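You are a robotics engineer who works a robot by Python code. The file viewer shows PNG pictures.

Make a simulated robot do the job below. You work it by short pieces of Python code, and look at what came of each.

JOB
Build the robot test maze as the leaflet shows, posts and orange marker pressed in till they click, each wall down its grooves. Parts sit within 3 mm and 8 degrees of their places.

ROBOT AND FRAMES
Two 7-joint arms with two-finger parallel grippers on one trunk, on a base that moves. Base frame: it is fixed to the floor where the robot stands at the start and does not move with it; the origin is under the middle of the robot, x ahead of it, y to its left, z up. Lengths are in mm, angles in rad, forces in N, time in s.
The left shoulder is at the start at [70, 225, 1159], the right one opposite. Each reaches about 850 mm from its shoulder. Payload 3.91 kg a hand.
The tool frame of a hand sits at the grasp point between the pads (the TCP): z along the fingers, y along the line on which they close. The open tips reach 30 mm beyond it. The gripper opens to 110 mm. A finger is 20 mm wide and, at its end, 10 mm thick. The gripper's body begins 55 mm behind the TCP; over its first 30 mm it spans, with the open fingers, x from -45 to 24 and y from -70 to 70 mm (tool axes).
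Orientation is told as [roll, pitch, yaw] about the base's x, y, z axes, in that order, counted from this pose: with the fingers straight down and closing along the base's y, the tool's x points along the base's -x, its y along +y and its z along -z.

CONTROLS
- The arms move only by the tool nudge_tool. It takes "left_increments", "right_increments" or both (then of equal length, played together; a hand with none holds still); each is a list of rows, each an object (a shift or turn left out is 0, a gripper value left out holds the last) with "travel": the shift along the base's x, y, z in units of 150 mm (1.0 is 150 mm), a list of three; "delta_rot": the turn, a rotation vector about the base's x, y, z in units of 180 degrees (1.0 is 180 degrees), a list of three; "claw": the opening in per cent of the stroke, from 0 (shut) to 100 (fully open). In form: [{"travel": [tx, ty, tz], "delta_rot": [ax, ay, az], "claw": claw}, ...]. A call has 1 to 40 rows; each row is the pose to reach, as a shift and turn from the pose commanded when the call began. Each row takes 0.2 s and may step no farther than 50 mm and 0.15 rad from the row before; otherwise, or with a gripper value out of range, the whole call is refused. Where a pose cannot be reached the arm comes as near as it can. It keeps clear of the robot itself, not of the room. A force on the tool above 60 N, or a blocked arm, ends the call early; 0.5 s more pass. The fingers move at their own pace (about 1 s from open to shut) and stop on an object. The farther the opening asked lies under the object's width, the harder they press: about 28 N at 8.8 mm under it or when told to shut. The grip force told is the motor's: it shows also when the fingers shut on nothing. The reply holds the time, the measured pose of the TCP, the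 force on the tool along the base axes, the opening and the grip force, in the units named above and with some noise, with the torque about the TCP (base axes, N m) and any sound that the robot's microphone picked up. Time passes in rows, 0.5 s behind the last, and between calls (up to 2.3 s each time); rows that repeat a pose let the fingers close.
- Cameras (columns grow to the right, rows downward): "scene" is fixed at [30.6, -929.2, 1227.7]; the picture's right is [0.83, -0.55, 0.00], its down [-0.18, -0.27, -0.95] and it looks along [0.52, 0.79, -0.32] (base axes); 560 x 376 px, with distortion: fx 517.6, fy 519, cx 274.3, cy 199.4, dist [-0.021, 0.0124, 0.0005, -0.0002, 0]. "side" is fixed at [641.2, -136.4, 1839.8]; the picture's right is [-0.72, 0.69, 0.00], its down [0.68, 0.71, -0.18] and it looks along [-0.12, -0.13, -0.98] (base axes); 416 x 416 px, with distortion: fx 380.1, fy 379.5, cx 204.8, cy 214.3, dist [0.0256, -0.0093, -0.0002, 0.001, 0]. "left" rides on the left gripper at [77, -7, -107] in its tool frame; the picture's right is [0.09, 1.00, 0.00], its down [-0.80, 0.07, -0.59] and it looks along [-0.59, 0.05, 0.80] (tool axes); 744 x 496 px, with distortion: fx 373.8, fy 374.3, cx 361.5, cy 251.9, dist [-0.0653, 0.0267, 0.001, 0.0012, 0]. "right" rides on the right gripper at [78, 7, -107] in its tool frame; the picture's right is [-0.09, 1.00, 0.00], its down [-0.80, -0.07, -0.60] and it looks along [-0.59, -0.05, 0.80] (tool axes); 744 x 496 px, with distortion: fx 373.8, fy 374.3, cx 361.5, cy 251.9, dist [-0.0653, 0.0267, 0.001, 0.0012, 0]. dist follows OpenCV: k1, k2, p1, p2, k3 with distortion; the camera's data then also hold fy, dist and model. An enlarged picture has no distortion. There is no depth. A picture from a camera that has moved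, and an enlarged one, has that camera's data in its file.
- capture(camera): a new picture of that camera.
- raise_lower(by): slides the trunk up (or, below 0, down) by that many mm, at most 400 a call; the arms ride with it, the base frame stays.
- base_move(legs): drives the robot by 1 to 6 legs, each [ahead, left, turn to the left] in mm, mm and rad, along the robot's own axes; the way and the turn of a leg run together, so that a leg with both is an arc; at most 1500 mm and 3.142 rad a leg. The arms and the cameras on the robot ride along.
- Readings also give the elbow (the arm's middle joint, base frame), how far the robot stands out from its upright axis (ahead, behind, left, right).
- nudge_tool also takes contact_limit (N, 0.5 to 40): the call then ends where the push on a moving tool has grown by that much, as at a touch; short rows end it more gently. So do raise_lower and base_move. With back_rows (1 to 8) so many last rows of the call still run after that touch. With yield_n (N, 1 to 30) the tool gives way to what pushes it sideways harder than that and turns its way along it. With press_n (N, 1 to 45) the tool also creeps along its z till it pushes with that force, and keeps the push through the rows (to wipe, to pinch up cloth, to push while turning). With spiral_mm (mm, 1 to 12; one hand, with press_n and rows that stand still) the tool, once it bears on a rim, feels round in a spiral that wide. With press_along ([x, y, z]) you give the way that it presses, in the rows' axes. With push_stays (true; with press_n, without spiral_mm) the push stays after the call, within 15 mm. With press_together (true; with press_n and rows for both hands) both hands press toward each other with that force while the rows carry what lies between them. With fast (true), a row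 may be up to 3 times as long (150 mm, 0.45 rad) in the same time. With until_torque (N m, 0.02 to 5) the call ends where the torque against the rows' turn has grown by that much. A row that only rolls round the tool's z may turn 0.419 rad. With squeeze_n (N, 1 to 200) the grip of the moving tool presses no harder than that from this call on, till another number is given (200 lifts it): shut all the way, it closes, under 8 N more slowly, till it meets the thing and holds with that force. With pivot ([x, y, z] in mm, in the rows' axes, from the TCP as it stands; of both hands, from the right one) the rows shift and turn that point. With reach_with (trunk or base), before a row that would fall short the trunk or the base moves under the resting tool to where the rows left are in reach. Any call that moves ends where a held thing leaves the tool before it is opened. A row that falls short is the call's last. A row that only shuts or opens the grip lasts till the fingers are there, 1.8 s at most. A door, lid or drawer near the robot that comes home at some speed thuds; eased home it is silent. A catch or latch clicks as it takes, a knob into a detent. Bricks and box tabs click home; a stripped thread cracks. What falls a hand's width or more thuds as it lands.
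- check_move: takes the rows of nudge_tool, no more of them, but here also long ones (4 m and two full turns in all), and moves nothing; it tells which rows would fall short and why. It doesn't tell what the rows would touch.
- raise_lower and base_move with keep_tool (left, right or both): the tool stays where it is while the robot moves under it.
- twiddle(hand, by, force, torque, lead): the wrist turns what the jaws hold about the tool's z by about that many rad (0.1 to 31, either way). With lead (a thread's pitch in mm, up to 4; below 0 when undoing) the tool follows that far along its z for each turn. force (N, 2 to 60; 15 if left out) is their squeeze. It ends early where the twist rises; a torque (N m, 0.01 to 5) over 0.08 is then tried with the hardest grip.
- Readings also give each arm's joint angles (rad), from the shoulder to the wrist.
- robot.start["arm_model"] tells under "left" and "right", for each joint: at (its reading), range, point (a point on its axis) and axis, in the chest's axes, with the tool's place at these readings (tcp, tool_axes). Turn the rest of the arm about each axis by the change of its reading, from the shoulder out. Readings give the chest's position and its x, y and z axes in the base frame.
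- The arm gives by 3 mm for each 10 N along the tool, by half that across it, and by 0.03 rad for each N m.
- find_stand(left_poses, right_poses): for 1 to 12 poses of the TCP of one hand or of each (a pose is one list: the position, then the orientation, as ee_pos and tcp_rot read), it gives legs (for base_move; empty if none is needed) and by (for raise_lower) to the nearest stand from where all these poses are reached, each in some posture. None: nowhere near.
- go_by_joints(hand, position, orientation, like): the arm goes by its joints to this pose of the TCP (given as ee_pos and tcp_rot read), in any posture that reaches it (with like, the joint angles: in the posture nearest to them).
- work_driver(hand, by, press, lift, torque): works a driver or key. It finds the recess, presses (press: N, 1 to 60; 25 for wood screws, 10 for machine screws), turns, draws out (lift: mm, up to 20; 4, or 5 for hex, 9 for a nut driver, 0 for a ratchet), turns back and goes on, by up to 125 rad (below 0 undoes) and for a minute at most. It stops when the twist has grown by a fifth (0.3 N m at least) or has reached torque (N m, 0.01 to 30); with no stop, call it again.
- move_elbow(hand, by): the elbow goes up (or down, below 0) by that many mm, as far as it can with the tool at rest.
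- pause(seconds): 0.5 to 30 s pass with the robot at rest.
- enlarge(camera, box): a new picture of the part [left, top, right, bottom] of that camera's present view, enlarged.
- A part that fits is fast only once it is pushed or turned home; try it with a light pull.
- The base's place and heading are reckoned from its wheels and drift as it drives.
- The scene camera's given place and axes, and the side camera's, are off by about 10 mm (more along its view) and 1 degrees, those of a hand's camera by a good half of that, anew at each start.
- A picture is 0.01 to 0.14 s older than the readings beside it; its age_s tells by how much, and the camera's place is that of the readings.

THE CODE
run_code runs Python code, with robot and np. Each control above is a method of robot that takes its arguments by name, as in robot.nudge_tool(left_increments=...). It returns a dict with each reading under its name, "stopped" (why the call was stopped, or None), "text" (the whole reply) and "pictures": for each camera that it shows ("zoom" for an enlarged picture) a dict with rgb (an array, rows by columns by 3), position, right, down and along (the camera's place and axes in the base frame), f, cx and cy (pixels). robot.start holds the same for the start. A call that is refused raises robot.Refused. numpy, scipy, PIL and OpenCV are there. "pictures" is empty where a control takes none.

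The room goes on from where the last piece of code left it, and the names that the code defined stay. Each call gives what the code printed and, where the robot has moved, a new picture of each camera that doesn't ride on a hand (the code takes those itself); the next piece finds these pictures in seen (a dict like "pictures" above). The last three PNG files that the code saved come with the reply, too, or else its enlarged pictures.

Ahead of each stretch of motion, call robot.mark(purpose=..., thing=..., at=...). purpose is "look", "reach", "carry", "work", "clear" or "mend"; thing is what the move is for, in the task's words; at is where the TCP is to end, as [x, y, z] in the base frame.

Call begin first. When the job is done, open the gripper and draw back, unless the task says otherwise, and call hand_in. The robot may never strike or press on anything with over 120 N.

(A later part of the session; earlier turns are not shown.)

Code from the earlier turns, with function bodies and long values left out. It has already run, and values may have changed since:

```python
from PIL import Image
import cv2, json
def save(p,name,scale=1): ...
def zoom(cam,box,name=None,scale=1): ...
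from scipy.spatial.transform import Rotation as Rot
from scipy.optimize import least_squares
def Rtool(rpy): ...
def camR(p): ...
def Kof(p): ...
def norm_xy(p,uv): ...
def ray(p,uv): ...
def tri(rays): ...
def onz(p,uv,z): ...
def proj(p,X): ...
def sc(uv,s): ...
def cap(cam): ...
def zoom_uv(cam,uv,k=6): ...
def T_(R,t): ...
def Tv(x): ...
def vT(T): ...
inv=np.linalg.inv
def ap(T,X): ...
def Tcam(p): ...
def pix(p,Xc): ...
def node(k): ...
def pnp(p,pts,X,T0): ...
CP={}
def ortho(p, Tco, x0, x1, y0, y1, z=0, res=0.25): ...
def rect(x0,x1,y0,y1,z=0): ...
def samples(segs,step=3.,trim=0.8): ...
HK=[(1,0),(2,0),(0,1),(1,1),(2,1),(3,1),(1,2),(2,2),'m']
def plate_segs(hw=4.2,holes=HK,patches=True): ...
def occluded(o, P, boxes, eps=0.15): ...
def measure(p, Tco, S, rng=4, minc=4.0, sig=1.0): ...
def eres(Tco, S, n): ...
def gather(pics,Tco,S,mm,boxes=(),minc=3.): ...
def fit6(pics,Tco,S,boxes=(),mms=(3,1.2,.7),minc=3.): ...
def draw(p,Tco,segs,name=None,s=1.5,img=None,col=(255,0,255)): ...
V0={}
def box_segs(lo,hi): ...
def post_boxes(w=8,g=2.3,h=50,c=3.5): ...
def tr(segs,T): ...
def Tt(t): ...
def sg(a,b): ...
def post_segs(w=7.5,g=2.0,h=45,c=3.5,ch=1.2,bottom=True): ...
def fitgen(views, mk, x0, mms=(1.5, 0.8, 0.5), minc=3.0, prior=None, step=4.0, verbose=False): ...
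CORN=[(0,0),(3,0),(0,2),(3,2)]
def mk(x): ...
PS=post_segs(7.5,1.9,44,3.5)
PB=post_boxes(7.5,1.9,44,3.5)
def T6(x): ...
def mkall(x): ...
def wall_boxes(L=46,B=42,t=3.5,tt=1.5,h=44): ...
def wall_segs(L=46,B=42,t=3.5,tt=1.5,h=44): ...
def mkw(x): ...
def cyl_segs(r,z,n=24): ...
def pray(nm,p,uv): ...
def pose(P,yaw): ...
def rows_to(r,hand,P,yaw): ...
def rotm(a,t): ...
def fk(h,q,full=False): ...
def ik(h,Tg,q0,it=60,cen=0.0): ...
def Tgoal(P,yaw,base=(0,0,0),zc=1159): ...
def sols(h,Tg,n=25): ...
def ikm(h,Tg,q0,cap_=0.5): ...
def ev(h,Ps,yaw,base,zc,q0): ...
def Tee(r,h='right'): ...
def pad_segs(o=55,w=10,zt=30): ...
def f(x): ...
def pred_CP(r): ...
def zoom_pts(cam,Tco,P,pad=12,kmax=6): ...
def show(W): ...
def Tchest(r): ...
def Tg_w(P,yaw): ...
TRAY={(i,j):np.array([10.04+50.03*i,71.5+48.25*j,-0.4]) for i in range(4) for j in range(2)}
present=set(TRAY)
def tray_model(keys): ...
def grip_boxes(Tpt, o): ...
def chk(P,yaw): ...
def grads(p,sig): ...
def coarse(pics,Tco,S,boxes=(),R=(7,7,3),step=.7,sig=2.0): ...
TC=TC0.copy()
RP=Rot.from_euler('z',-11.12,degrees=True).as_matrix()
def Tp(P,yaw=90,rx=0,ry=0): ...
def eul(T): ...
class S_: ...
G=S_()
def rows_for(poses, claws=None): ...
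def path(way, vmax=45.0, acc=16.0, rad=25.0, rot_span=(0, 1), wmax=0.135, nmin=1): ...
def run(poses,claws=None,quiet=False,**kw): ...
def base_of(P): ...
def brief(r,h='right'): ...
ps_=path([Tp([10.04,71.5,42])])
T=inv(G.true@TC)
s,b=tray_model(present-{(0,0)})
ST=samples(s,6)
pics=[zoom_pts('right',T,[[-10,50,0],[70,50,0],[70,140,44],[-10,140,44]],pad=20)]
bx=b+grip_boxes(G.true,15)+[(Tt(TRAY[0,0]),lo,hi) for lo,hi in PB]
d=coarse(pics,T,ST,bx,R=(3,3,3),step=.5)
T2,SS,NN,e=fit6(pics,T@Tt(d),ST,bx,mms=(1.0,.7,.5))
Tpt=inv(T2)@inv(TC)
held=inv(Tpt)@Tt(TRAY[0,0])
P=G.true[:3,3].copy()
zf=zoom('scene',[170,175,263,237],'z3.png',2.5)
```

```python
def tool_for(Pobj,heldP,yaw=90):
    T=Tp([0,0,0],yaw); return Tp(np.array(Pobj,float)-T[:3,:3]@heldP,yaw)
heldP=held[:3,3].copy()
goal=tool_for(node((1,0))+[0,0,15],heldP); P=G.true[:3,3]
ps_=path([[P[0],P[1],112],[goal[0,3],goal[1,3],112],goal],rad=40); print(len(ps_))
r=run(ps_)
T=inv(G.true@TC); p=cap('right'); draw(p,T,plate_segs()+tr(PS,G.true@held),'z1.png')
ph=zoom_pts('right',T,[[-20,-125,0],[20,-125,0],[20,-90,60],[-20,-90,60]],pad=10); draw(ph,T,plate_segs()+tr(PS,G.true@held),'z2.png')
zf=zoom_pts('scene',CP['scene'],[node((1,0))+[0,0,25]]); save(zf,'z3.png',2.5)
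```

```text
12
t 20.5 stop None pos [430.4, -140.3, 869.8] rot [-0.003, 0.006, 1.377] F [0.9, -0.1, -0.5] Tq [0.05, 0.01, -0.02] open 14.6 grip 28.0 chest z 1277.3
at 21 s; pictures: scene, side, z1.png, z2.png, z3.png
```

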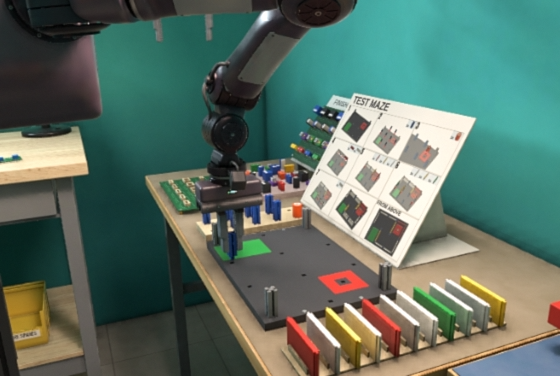

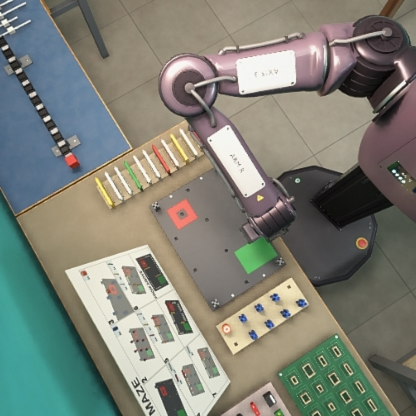

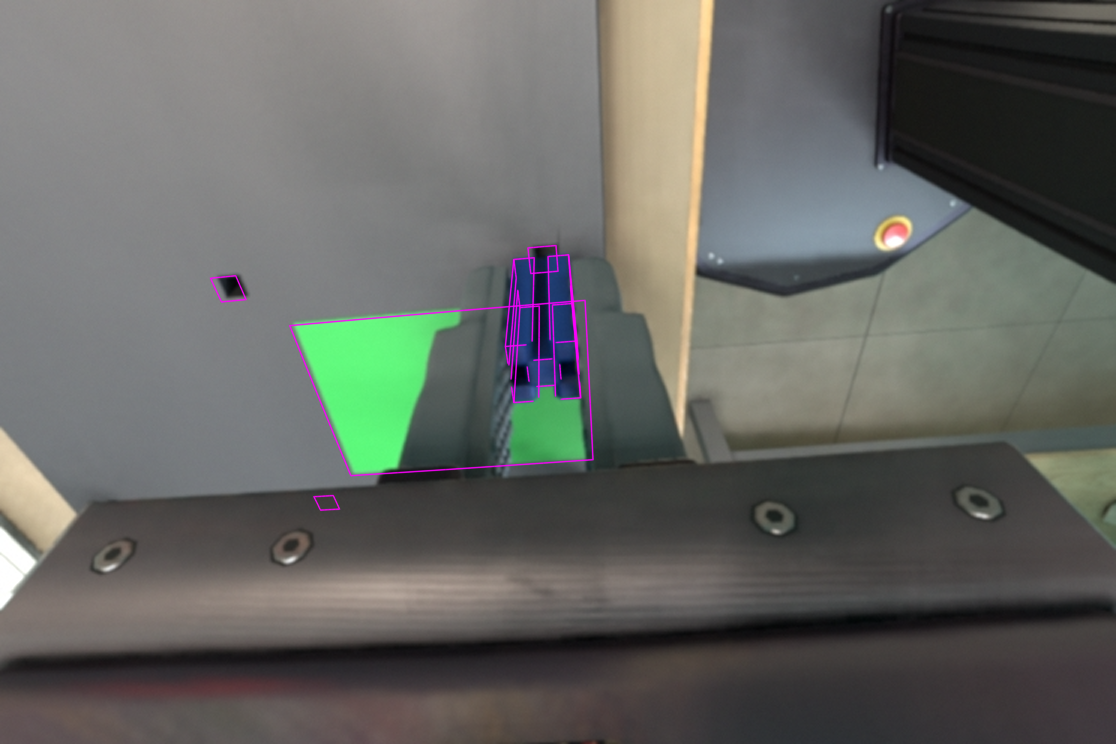

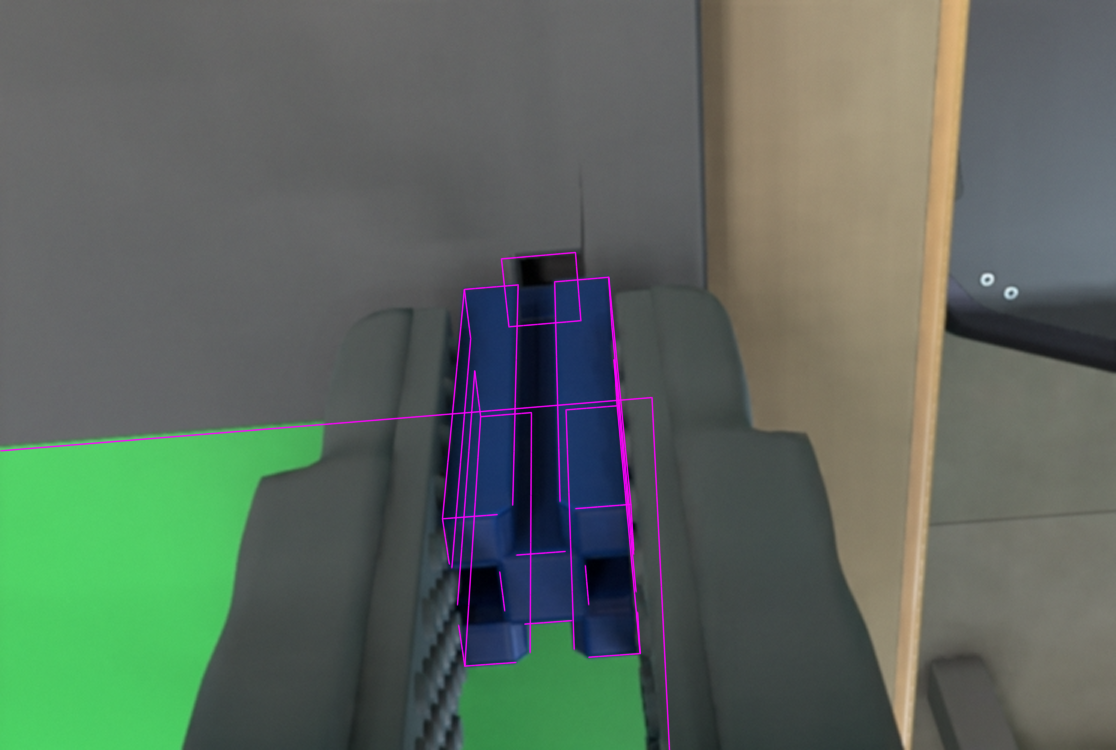

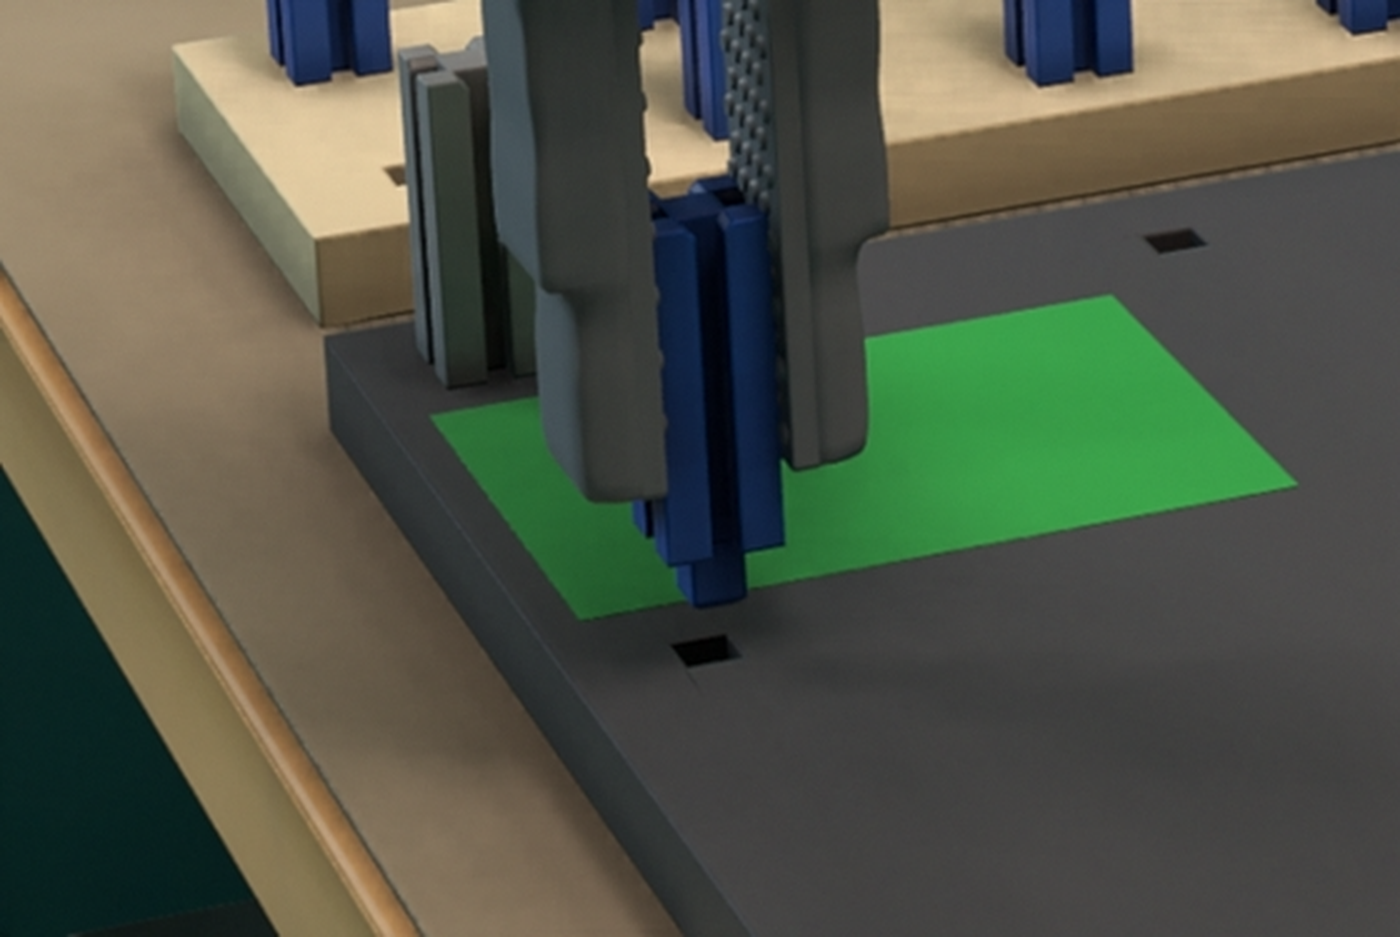

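```python
print('hole',fitgen([(V0['left'][:4],CP['left'])],lambda x:(plate_segs(x[0],patches=False),[]),[4.1],mms=(.6,.4)))
print('outline',fitgen([(V0['left'][:4],CP['left']),(V0['side'][:4],CP['side'])],lambda x:(rect(x[0],x[1],x[2],x[3]),[]),[-18,218,-318,18],mms=(.8,.5)))
PEG=[((-3.75,-3.75,-8),(3.75,3.75,0))]
PEGS=[sg((sx*3.75,sy*3.75,-7),(sx*3.75,sy*3.75,0)) for sx in(-1,1) for sy in(-1,1)]
placed={k:Tt(node(k)) for k in CORN}; walls_in={}; rack_left=set(range(11))
WS=wall_segs(46.1,42.1,4,1.5,40.7); WB=wall_boxes(46.1,42.1,4,1.5,40.7)
RACK={i:Tt([0.2+29.98*i,-409.94,-8.4]) for i in range(11)}
MARK=[Tt([210.1,71.5,-0.4])]; marker_hole=[True]
def world_model():
    s=plate_segs(4.0,[k for k in HK if k not in placed and (k!='m' or marker_hole[0])])+rect(-18,218,-318,18); b=[(np.eye(4),(-18,-318,-12),(218,18,0))]
    for T in list(placed.values())+[Tt(TRAY[k]) for k in present]: s+=tr(PS,T); b+=[(T,lo,hi) for lo,hi in PB]
    for T in list(walls_in.values())+[RACK[i] for i in rack_left]: s+=tr(WS,T); b+=[(T,lo,hi) for lo,hi in WB]
    for i in range(11): b+=[(RACK[i],(-7.6,-30,0),(-4.2,30,9)),(RACK[i],(4.2,-30,0),(7.6,30,9))]
    for T in MARK: b.append((T,(-10.5,-10.5,0),(10.5,10.5,30)))
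    return s,b
def grip_boxes(Tpt,o):
    return [(Tpt,(-10.5,o/2-.3,-60),(10.5,o/2+11.5,30.5)),(Tpt,(-10.5,-o/2-11.5,-60),(10.5,-o/2+.3,30.5)),(Tpt,(-11.5,o/2,-60),(11.5,o/2+15,11)),(Tpt,(-11.5,-o/2-15,-60),(11.5,-o/2,11)),(Tpt,(-25,-75,-100),(25,75,-50)),(Tpt,(-14,-o/2-18,-60),(14,o/2+18,-40))]
def estimate(hp,sp,Tpt,Th=None,osegs=None,oboxes=None,opening=15,mms=(1.2,.7,.45),hsd=(.5,.5,.5,1,.3,1),rsd=.25,use_coarse=True,verbose=True):
    ws,wb=world_model(); SW=samples(ws,4); SW=SW[np.linalg.norm(SW[:,:2]-Tpt[:2,3],axis=1)<190]
    SO=samples(osegs,3) if Th is not None else None
    def boxes(Tpt,Th): return wb+grip_boxes(Tpt,opening)+([(Tpt@Th,lo,hi) for lo,hi in oboxes] if Th is not None else [])
    if use_coarse:
        d=coarse(hp,inv(Tpt@TC),SW,boxes(Tpt,Th),R=(3,3,2),step=.5); Tpt=Tt(-d)@Tpt
    T0=Tpt.copy(); H0=None if Th is None else Th.copy(); x=np.zeros(12); k=np.array([np.pi/180]*3+[1]*3)
    def mk(x):
        A=T_(Rot.from_rotvec(x[:3]*np.pi/180).as_matrix()@T0[:3,:3],T0[:3,3]+x[3:6])
        return A,(None if H0 is None else Tv(x[6:]*k)@H0)
    for mm in mms:
        A,H=mk(x); bx=boxes(A,H)
        o1=gather(hp,inv(A@TC),SW,mm,bx)
        if H is not None:
            bo=[(inv(A@H)@T,lo,hi) for T,lo,hi in bx]
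            o2=gather(hp,inv(TC)@H,SO,mm,bo,minc=1.5); o3=gather(sp,CP['scene']@A@H,SO,mm,bo,minc=2)
        def res(x,split=False):
            A,H=mk(x); e=[eres(inv(A@TC),*o1)]
            if H is not None: e+=[eres(inv(TC)@H,*o2),eres(CP['scene']@A@H,*o3)]
            if split: return e
            c=mm/3; e=np.concatenate(e); e=np.sign(e)*np.sqrt(c*c*np.log1p((e/c)**2))
            return np.r_[e/0.35,x[:3]/rsd,x[3:6]/3,x[6:]/np.array(hsd)]
        r=least_squares(res,x); x=r.x
    A,H=mk(x); e=res(x,True)
    if verbose: print(' n',[len(v) for v in e],'med',[round(float(np.median(np.abs(v))),2) if len(v) else None for v in e],'tool',eul(A),'' if H is None else 'held shift %s'%x[6:])
    return A,H
def obj_e(T): return np.r_[T[:3,3],Rot.from_matrix(T[:3,:3]).as_euler('xyz',degrees=True)]
ph2=zoom_pts('right',T,[[60,-110,0],[110,-110,0],[110,-15,0],[60,-15,0]],pad=10)
A,H=estimate([ph,ph2],[zf],G.true,held,PS+PEGS,PB+PEG)
print('post',obj_e(A@H),'peg tip',ap(A@H,[0,0,-8]))
draw(ph,inv(A@TC),world_model()[0]+tr(PS,A@H),'z2.png'); draw(zf,CP['scene'],plate_segs(4)+tr(PS+PEGS+rect(-3.75,3.75,-3.75,3.75,-8),A@H),'z3.png',s=2.5);
```

```text
hole (array([4.]), 152, np.float64(0.11814373667875044), array([0.03]))
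outline (array([ -18.43,  218.67, -317.92,   17.54]), 602, np.float64(0.13215151479486717), array([0.02, 0.02, 0.03, 0.03]))
 n [49, 80, 52] med [0.03, 0.05, 0.07] tool [   0.7  -101.86   58.25    0.06   -0.01   90.08] held shift [ 0.01  0.11 -0.02 -0.06 -0.14  0.43]
post [   0.83 -100.65   16.33    0.14    0.22    0.11] peg tip [   0.8  -100.63    8.33]
at 21 s; pictures: z2.png, z3.png
```

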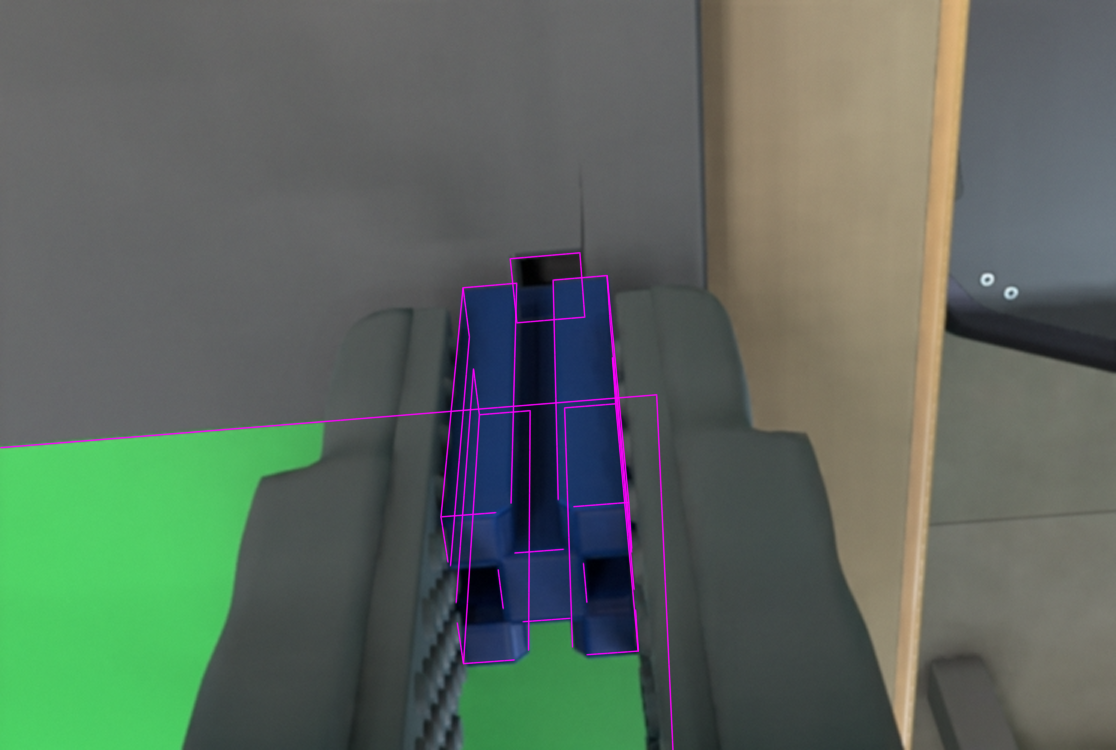

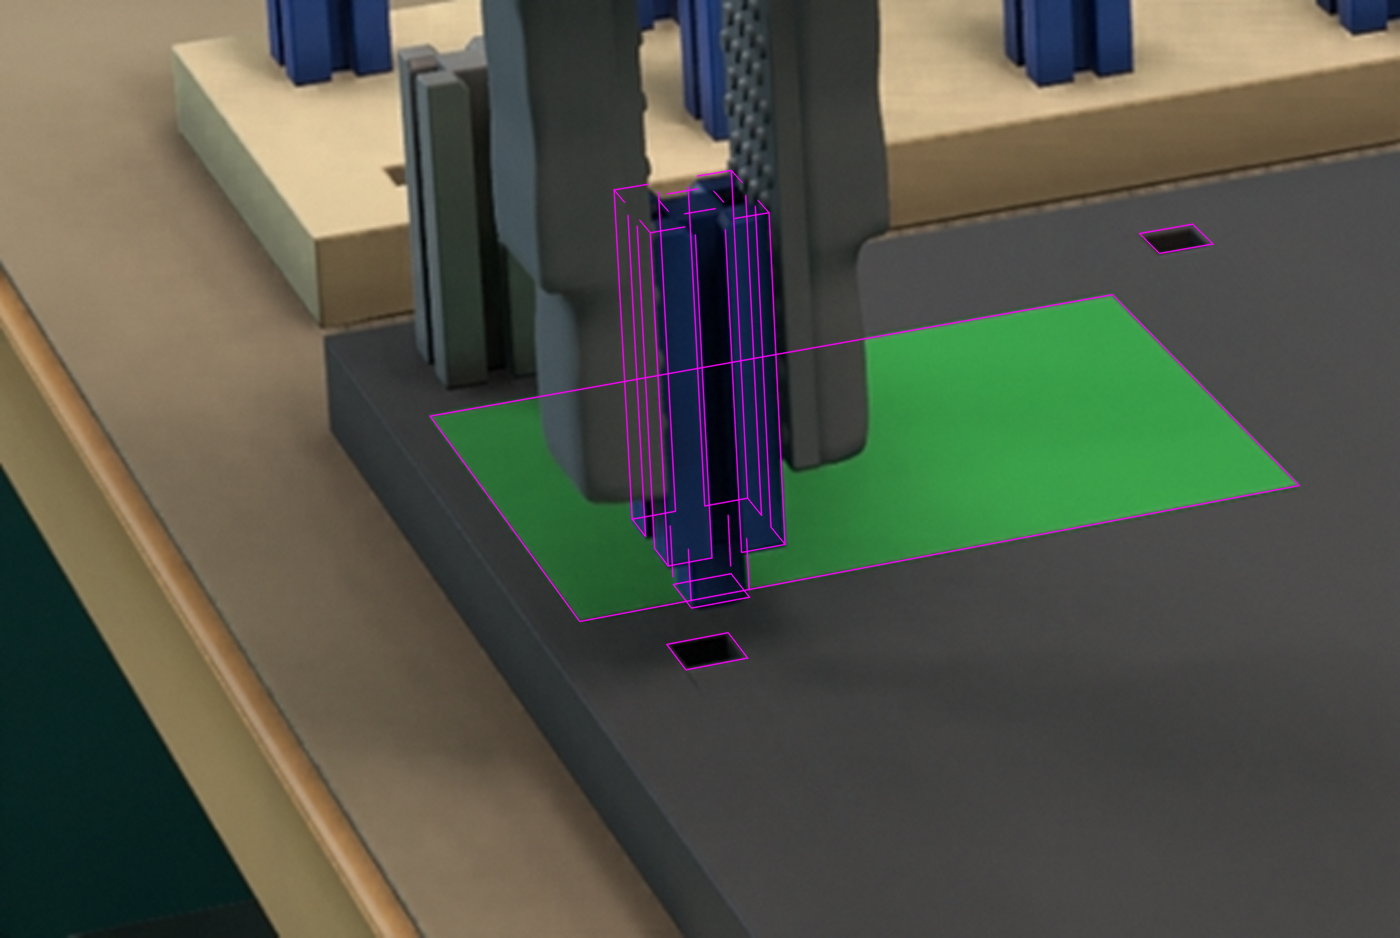

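```python
PEG=[((-3.5,-3.5,-8),(3.5,3.5,0))]
PEGS=[sg((sx*3.5,sy*3.5,-7),(sx*3.5,sy*3.5,0)) for sx in(-1,1) for sy in(-1,1)]
ph=zoom_pts('right',T,[[-20,-125,0],[20,-125,0],[20,-90,60],[-20,-90,60]],pad=10)
ph2=zoom_pts('right',T,[[60,-110,0],[110,-110,0],[110,-15,0],[60,-15,0]],pad=10)
zf=zoom_pts('scene',CP['scene'],[node((1,0))+[0,0,25]])
print(ph['position'],ph['age_s'],robot.capture(camera='side')['text'],robot.capture(camera='side')['taken'])
A,H=estimate([ph,ph2],[zf],G.true,held,PS+PEGS,PB+PEG)
print('post',obj_e(A@H),'peg tip',ap(A@H,[0,0,-8])); save(zf,'z3.png',1)
```

```text
[ 407.8 -214.5  978.1] 0.044 taken 
 n [49, 80, 50] med [0.03, 0.04, 0.04] tool [   0.71 -101.86   58.23    0.07   -0.     90.07] held shift [-0.01  0.15 -0.01 -0.11 -0.15  0.36]
post [   0.83 -100.61   16.38    0.12    0.24    0.1 ] peg tip [   0.8  -100.6     8.38]
at 21 s; pictures: z3.png
```

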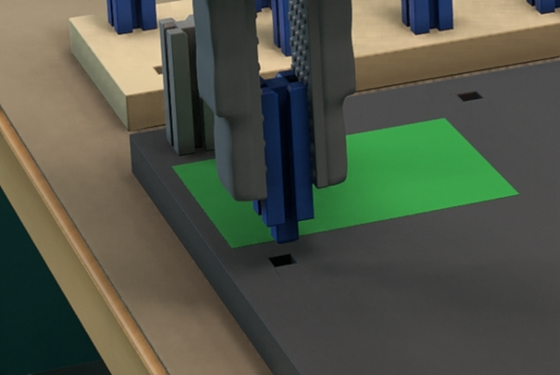

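```python
def look_post(k,H0,opening=15,osegs=None,oboxes=None,name=True,**kw):
    T=inv(G.true@TC); n=node(k)
    ph=zoom_pts('right',T,n+np.array([[-20,-25,0],[20,-25,0],[20,10,60],[-20,10,60]]),pad=10)
    sx=1 if n[0]<150 else -1
    ph2=zoom_pts('right',T,n+np.array([[sx*40,-40,0],[sx*110,-40,0],[sx*110,60,0],[sx*40,60,0]]),pad=10)
    zf=zoom_pts('scene',CP['scene'],[n+[0,0,25]])
    osegs=osegs or PS+PEGS; oboxes=oboxes or PB+PEG
    A,H=estimate([ph,ph2],[zf],G.true,H0,osegs,oboxes,opening,**kw)
    O=A@H; print(' part - hole',obj_e(O)-np.r_[n,0,0,0],'tip',ap(O,[0,0,-8])-n)
    if name:
        a=draw(ph,inv(A@TC),world_model()[0]+tr(osegs,O),s=1); b=draw(zf,CP['scene'],plate_segs(4)+tr(osegs,O),s=744/560)
        b2=cv2.resize(zf['rgb'],None,fx=744/560,fy=744/560,interpolation=cv2.INTER_CUBIC)
        h=min(a.shape[0],b.shape[0]); Image.fromarray(np.hstack([a[:h,170:600],b[:h,170:600],b2[:h,170:600]])).save('look.png')
    return A,H
def adopt(A): G.true=T_(G.true[:3,:3],A[:3,3])
adopt(A); tip=ap(A@H,[0,0,-8]); d=node((1,0))+[0,0,1.5]-tip; P=G.true[:3,3].copy()
r=run([Tp(P+d*[1,1,.5]),Tp(P+d)])
A,H=look_post((1,0),H)
```

```text
t 21.3 stop None pos [428.4, -140.8, 862.9] rot [-0.003, 0.006, 1.377] F [0.0, 0.7, -0.4] Tq [0.0, 0.01, 0.02] open 14.6 grip 28.4 chest z 1277.3
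 n [45, 86, 52] med [0.04, 0.05, 0.05] tool [  -0.9  -102.32   51.35    0.03    0.01   90.09] held shift [-0.03 -0.02 -0.03 -0.08 -0.02  0.18]
 part - hole [-0.78 -1.01  9.32  0.1   0.28  0.16] tip [-0.82 -0.99  1.32]
at 21 s; pictures: scene, side, look.png
```

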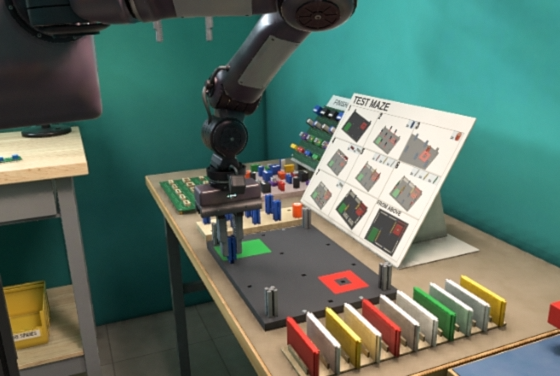

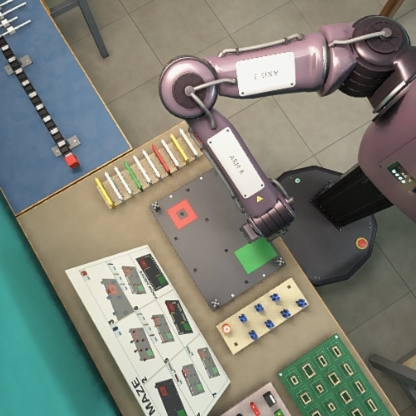

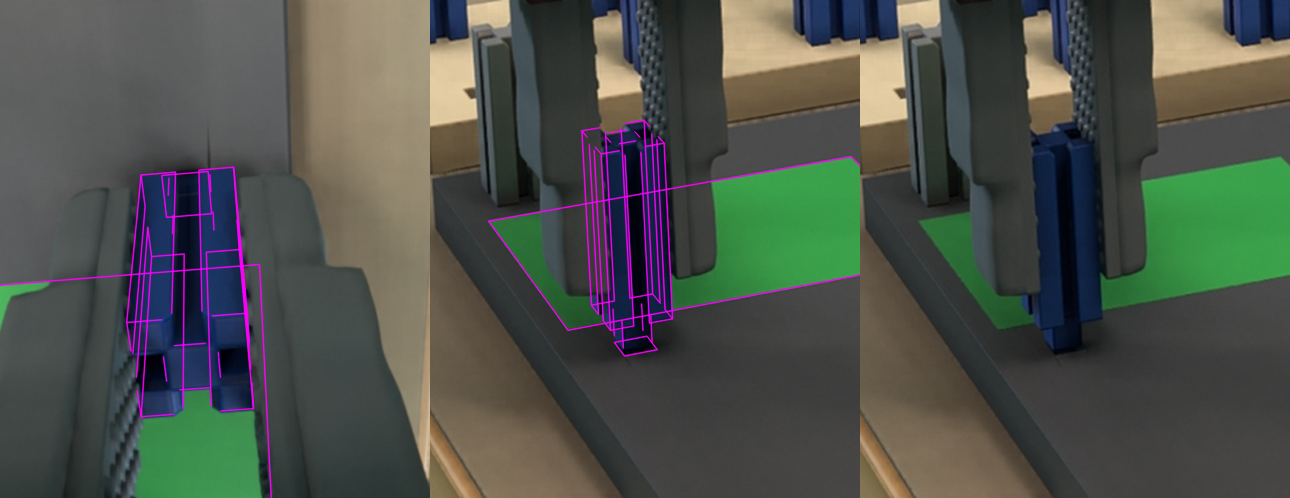

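```python
print('read-cmd',np.array(G.cur['right_ee_pos'])-G.cmd[:3,3])
adopt(A); tip=ap(A@H,[0,0,-8]); d=node((1,0))-tip; P=G.true[:3,3].copy()
robot.mark(purpose='work',thing='blue post into its hole',at=base_of(P+d+[0,0,-8]))
c0=G.cmd[:3,3].copy()
r=run([Tp(P+d*[1,1,0]+[0,0,-z]) for z in (0.2,0.8,2,3.5,5,6.5,8,9.3)],contact_limit=6)
print('read-cmd0',RP.T@(np.array(G.cur['right_ee_pos'])-c0)-d*[1,1,0])
A,H=look_post((1,0),H)
```

```text
read-cmd [-0.71 -0.56 -0.54]
t 22.9 stop stopped in row 5 (right hand): the force on the tool changed by as much as was asked; the commanded pose now lies on the row's line, as far along as the tool got pos [430.1, -140.9, 862.6] rot [-0.003, 0.006, 1.377] F [-0.9, -0.2, -0.5] Tq [0.02, 0.02, -0.01] open 14.6 grip 28.2 chest z 1277.3
    stopped in row 5 (right hand): the force on the tool changed by as much as was asked; the commanded pose now lies on the row's line, as far along as the tool got
read-cmd0 [ 0.27 -1.45 -0.84]
 n [46, 95, 52] med [0.02, 0.04, 0.04] tool [   0.83 -101.01   50.25    0.02   -0.03   90.02] held shift [-0.03  0.25 -0.05 -0.19 -0.   -0.12]
 part - hole [ 0.96  0.3   8.34 -0.17  0.27  0.13] tip [0.92 0.28 0.34]
at 23 s; pictures: scene, side, look.png
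```

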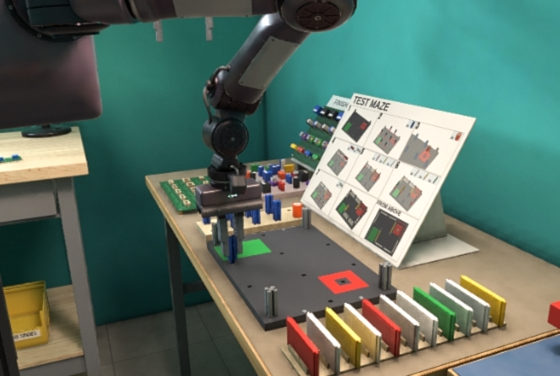

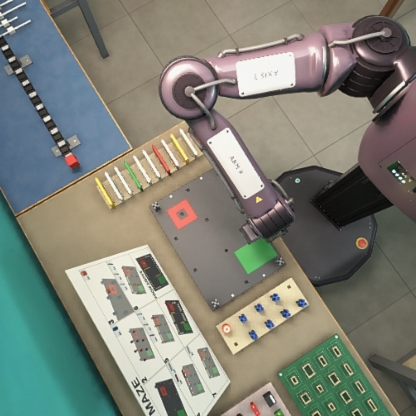

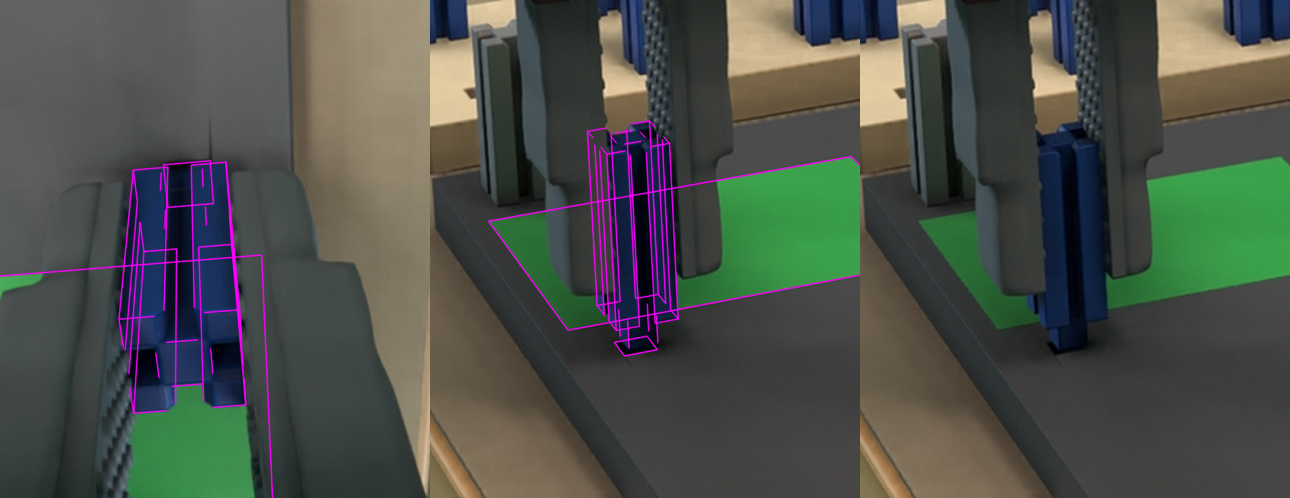

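```python
for q in (G.prev,G.cur): print(q['time_s'],q['right_ee_pos'],q['chest position'],q['chest axes'],q['right_joint angles'],q['robot x, y, heading'])
q=robot.pause(seconds=0.5); print(q['time_s'],q['right_ee_pos'],q['chest position'],q['chest axes'],q['right_joint angles'],q['robot x, y, heading'],q['right_wrist_force'])
G.cur=q; adopt(A)
A,H=look_post((1,0),H)
```

```text
21.3 [428.4, -140.8, 862.9] [116.0, 4.9, 1277.3] [[1.0, -0.0005, -0.0036], [0.0005, 1.0, -0.0003], [0.0036, 0.0003, 1.0]] [1.616, 0.639, -2.22, 2.15, -1.016, -0.298, 1.613] [109.0, 5.3, 0.003]
22.9 [430.1, -140.9, 862.6] [115.9, 5.0, 1277.3] [[1.0, -0.0005, -0.0035], [0.0005, 1.0, -0.0004], [0.0035, 0.0004, 1.0]] [1.613, 0.637, -2.217, 2.143, -1.018, -0.297, 1.609] [109.0, 5.3, 0.003]
23.4 [429.9, -141.0, 862.3] [115.9, 4.9, 1277.3] [[1.0, -0.0005, -0.0035], [0.0005, 1.0, -0.0003], [0.0035, 0.0003, 1.0]] [1.613, 0.635, -2.218, 2.143, -1.016, -0.298, 1.609] [109.0, 5.3, 0.003] [-0.8, -0.3, 0.0]
 n [45, 96, 52] med [0.04, 0.04, 0.04] tool [   0.27 -101.5    50.39    0.04    0.03   90.12] held shift [ 0.04 -0.06 -0.01  0.1   0.    0.02]
 part - hole [ 0.37 -0.23  8.46 -0.08  0.29  0.25] tip [ 0.33 -0.24  0.46]
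at 23 s; pictures: scene, side, look.png
```

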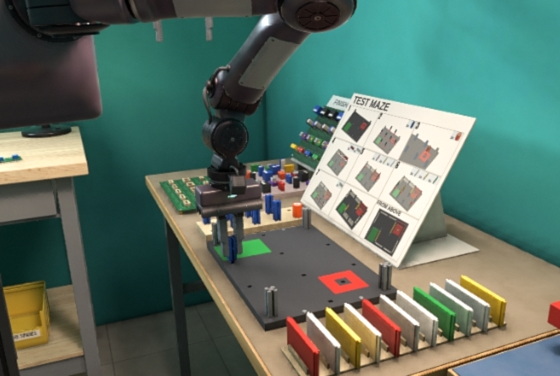

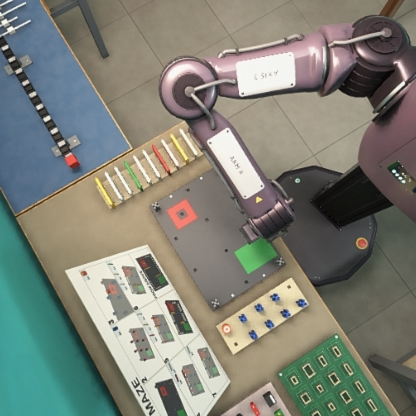

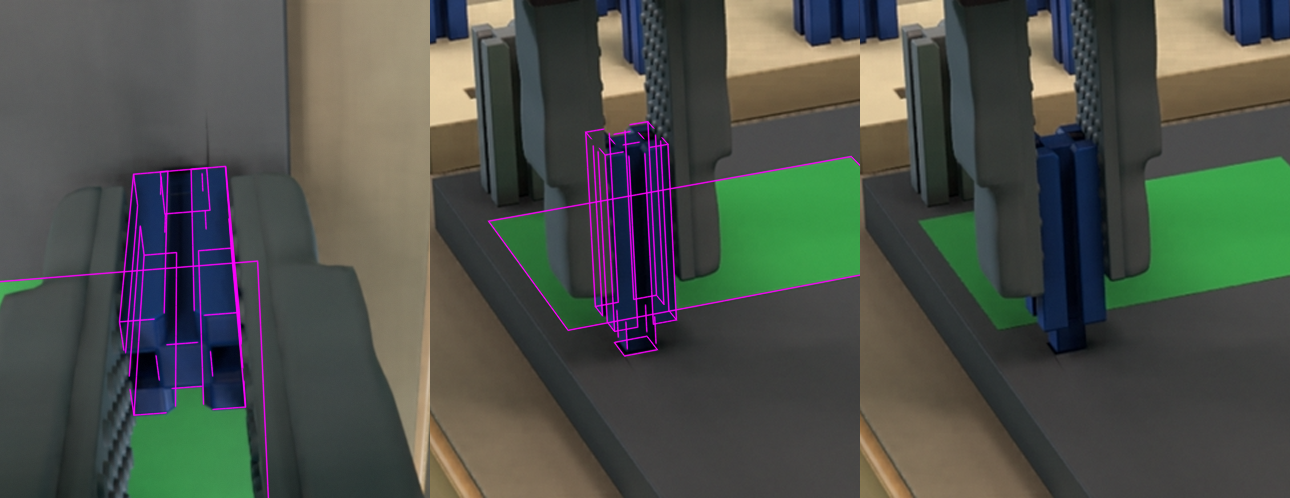

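```python
adopt(A)
r=run([G.true.copy()]*2,press_n=20,spiral_mm=2)
A,H=look_post((1,0),H)
```

```text
t 25.8 stop stopped in row 2 (right hand): it sank and bears again, or is held from two sides; the commanded pose is now the measured one pos [430.1, -139.9, 853.9] rot [-0.001, 0.004, 1.377] F [-1.5, 1.1, 2.2] Tq [0.08, -0.03, -0.05] open 14.6 grip 27.5 chest z 1277.0
    the right tool went since the first touch: [-0.2, 0.1, -0.8] | heard: snap | stopped in row 2 (right hand): it sank and bears again, or is held from two sides; the commanded pose is now the measured one
 n [42, 83, 47] med [0.02, 0.05, 0.04] tool [   0.   -101.1    41.55    0.08    0.07   90.03] held shift [-0.02  0.18  0.01 -0.04  0.   -0.27]
 part - hole [ 0.06  0.11 -0.11 -0.22  0.36  0.14] tip [ 0.01  0.08 -8.11]
at 26 s; pictures: scene, side, look.png
```

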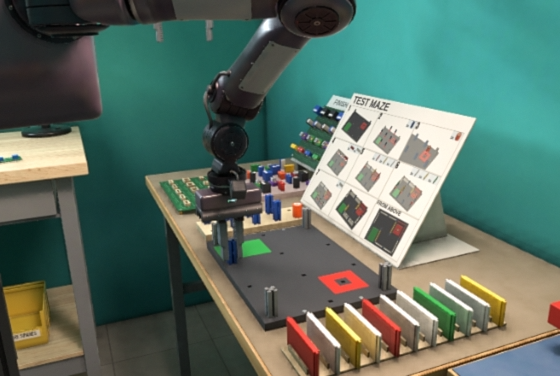

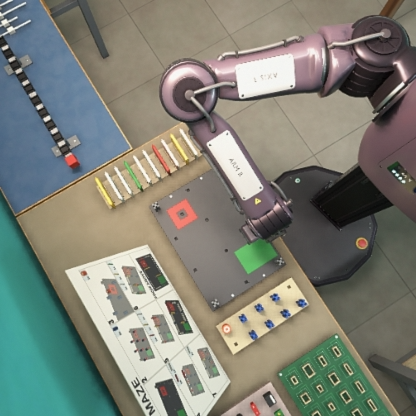

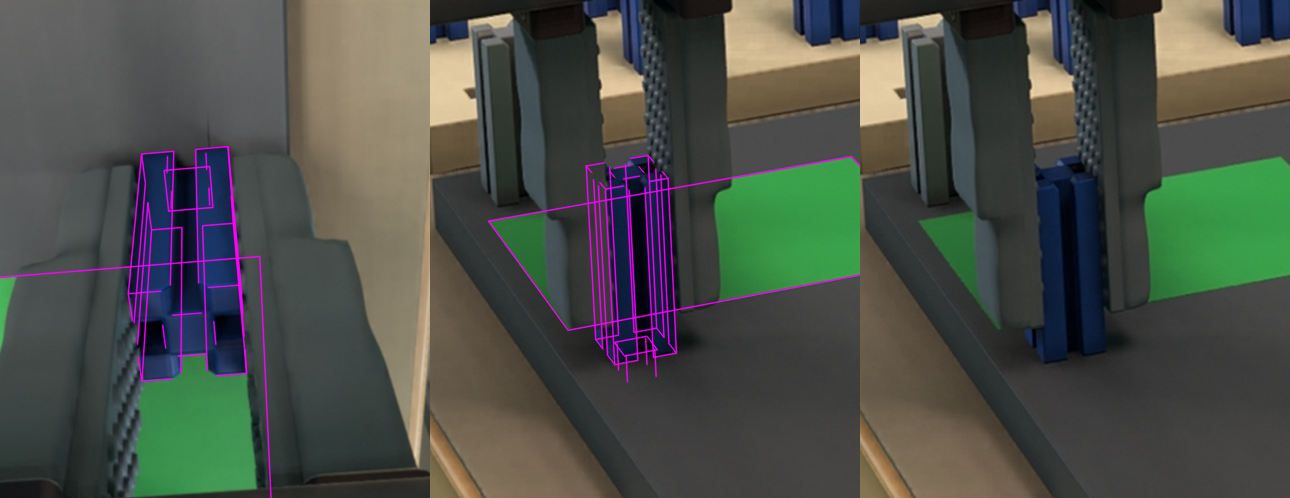

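```python
CAL=[(np.array(a),np.array(b),90) for a,b in [([468.9,27.6,937.5],[5.73,72.7,123.76]),([473.4,26.1,895.1],[9.87,71.71,82.57]),([473.0,25.0,854.8],[9.89,70.45,41.09]),([430.4,-140.3,869.8],[0.7,-101.86,58.25]),([428.4,-140.8,862.9],[-0.9,-102.32,51.35]),([430.1,-140.9,862.6],[0.83,-101.01,50.25]),([429.9,-141.0,862.3],[0.27,-101.5,50.39]),([430.1,-139.9,853.9],[0,-101.1,41.55])]]
for a,b,y in CAL: print(a-RP@b)
RMAP=Rtool([-0.003,0.005,1.377])@Tp([0,0,0])[:3,:3].T
MEAN=np.array([0,0,-0.45])
def off(P,yaw=90):
    X=np.array([np.r_[b,y*2.] for a,b,y in CAL]); Y=np.array([a-RP@b for a,b,y in CAL]); m=Y.mean(0)
    kf=lambda A,B:1.5**2*np.exp(-0.5*((A[:,None]-B[None])**2).sum(-1)/250**2)
    return m+(kf(np.r_[P,yaw*2.][None],X)@np.linalg.solve(kf(X,X)+0.4**2*np.eye(len(X)),Y-m))[0]
def cmd_of(T): return T_(RMAP@T[:3,:3],RP@T[:3,3]+off(T[:3,3],eul(T)[5])-MEAN)
def true_of(C,mean=MEAN):
    R=RMAP.T@C[:3,:3]; P=RP.T@(C[:3,3]-[449.5,-42,812.5]); yw=eul(T_(R,P))[5]
    for i in range(3): P=RP.T@(C[:3,3]+mean-off(P,yw))
    return T_(R,P)
def seen_pose(): return true_of(Tee(G.cur),np.zeros(3))
def rows_for(poses,claws=None):
    rows=[]
    for i,Tq in enumerate(poses):
        C=cmd_of(Tq); d=C[:3,3]-G.cmd[:3,3]; rv=Rot.from_matrix(C[:3,:3]@G.cmd[:3,:3].T).as_rotvec()
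        row={'travel':[float(v) for v in d/150],'delta_rot':[float(v) for v in rv/np.pi]}
        if claws is not None and claws[i] is not None: row['claw']=float(claws[i])/110*100
        rows.append(row)
    return rows
def run_rows(rows,quiet=False,**kw):
    r=robot.nudge_tool(right_increments=rows,**kw); G.prev=G.cur; G.cur=r; G.log.append((rows,kw,r))
    if r['stopped'] or 'press_n' in kw or 'yield_n' in kw: G.cmd=Tee(r)
    else: G.cmd=T_(Rot.from_rotvec(np.array(rows[-1].get('delta_rot',[0,0,0]))*np.pi).as_matrix()@G.cmd[:3,:3],G.cmd[:3,3]+np.array(rows[-1].get('travel',[0,0,0]))*150)
    G.true=true_of(G.cmd)
    if not quiet: brief(r); print('    read-cmd',np.array(r['right_ee_pos'])-G.cmd[:3,3])
    return r
def run(poses,claws=None,**kw):
    if claws is not None and np.isscalar(claws): claws=[claws]*len(poses)
    return run_rows(rows_for(poses,claws),**kw)
def base_of(P): return [float(v) for v in cmd_of(Tp(P))[:3,3]]
def learn(A): CAL.append((np.array(G.cur['right_ee_pos']),A[:3,3].copy(),eul(A)[5])); G.true=true_of(G.cmd)
def up_rows(zs): return [{'travel':[0,0,z/150]} for z in zs]
G.cmd=Tee(G.cur); G.true=true_of(G.cmd); print(eul(G.true))
r=run_rows(up_rows([0.8,1.5,1.5,1.5]))
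A,H=look_post((1,0),H)
```

```text
[449.26 -42.63 813.74]
[449.88 -42.36 812.53]
[449.71 -42.22 813.71]
[449.36 -40.22 811.55]
[449.02 -40.57 811.55]
[448.77 -41.63 812.35]
[449.21 -41.35 811.91]
[449.6  -40.7  812.35]
[   0.32 -100.8    41.46    0.06    0.11   90.  ]
t 26.7 stop None pos [430.1, -139.9, 853.9] rot [0.0, 0.004, 1.377] F [-1.6, 1.9, -5.0] Tq [0.1, -0.02, -0.03] open 14.6 grip 27.9 chest z 1277.2
    read-cmd [ 0.   0.  -1.5]
 n [40, 83, 47] med [0.02, 0.04, 0.03] tool [   0.01 -101.04   41.55    0.03    0.08   90.02] held shift [-0.01  0.07 -0.02  0.    0.01 -0.  ]
 part - hole [ 0.05  0.08 -0.11 -0.34  0.37  0.16] tip [-0.01  0.03 -8.11]
at 27 s; pictures: scene, side, look.png
```

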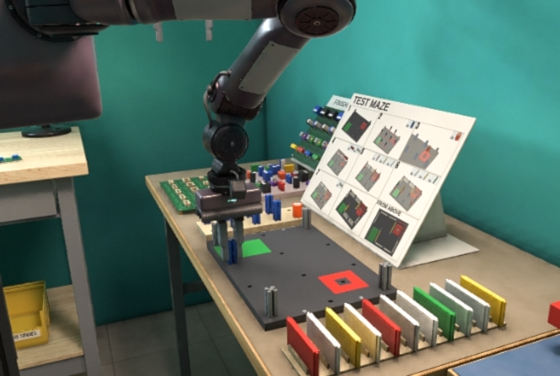

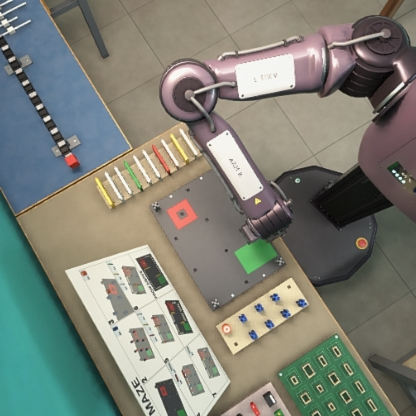

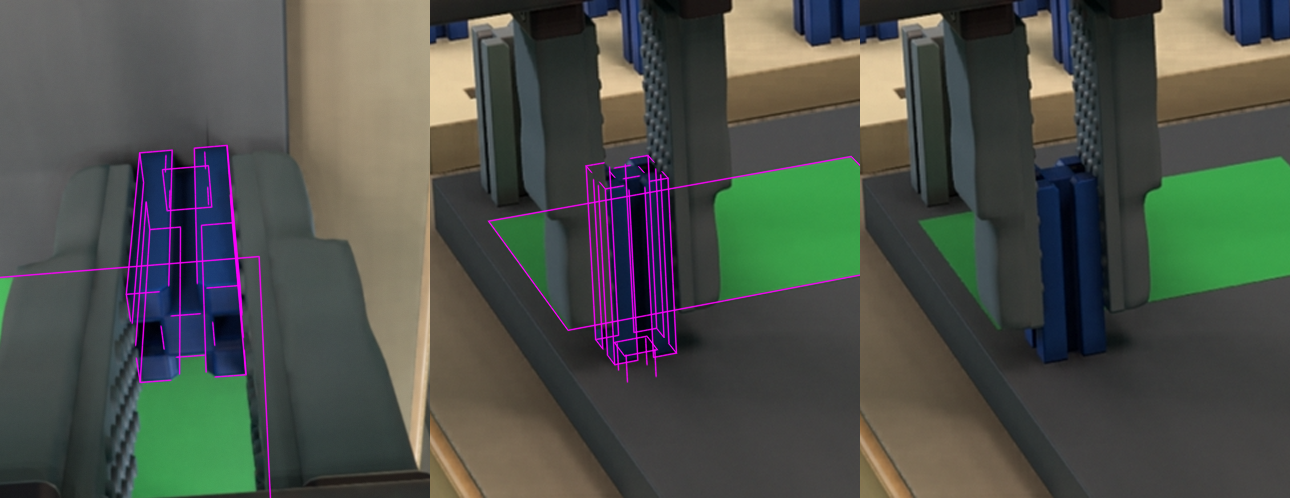

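```python
placed[(1,0)]=Tt(node((1,0)))
def release_and_grip(P,what,open_=30,open_next=None,zc=88,yaw=90,prev='blue post',close=True):
    # let go, rise, cross and come down on the next part in one flowing path
    P=np.array(P,float); open_next=open_next or open_; S=G.true[:3,3].copy()
    robot.mark(purpose='clear',thing=prev,at=base_of(S))
    run_rows([{'claw':open_/110*100}],quiet=True)
    robot.mark(purpose='reach',thing=what,at=base_of(P))
    top=zc+22
    ps_=path([[S[0],S[1],top],[P[0],P[1],top],Tp(P,yaw)],rad=33,rot_span=(.2,.8))
    cl=[open_ if i<3 else open_next for i in range(len(ps_))]
    if close: ps_=ps_+[ps_[-1],ps_[-1]]; cl+=[open_next,0]
    return run(ps_,claws=cl)
def look_pick(key):
    A0=seen_pose(); T=inv(A0@TC); n=TRAY[key]; present.discard(key)
    ph=zoom_pts('right',T,n+np.array([[-20,-25,0],[20,-25,0],[20,10,60],[-20,10,60]]),pad=10)
    H0=inv(A0)@Tt(n); H0[1,3]=0
    SO=samples(PS,3); bo=[(inv(H0)@T_,lo,hi) for T_,lo,hi in grip_boxes(np.eye(4),15)]+[(np.eye(4),lo,hi) for lo,hi in PB]
    d=coarse([ph],inv(TC)@H0,SO,bo,R=(.5,3,0),step=.25); H0=H0@Tt(d)
    print(' post in tool',H0[:3,3],d)
    return H0
r=release_and_grip(TRAY[2,0]+[0,0,42],'second blue post')
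held=look_pick((2,0))
A0=seen_pose(); print(eul(A0)); draw(cap('right'),inv(A0@TC),world_model()[0]+tr(PS,A0@held),'z1.png');
```

```text
t 32.0 stop None pos [571.6, 5.5, 855.3] rot [-0.004, 0.011, 1.377] F [-1.5, 0.9, 0.5] Tq [0.02, 0.09, 0.0] open 14.5 grip 27.5 chest z 1276.6
    read-cmd [ 0.09 -1.23  0.06]
 post in tool [-0.7   0.   42.52] [ 0.   -0.75  0.  ]
[110.43  70.31  42.12  -0.34  -0.06  90.  ]
at 32 s; pictures: scene, side, z1.png
```

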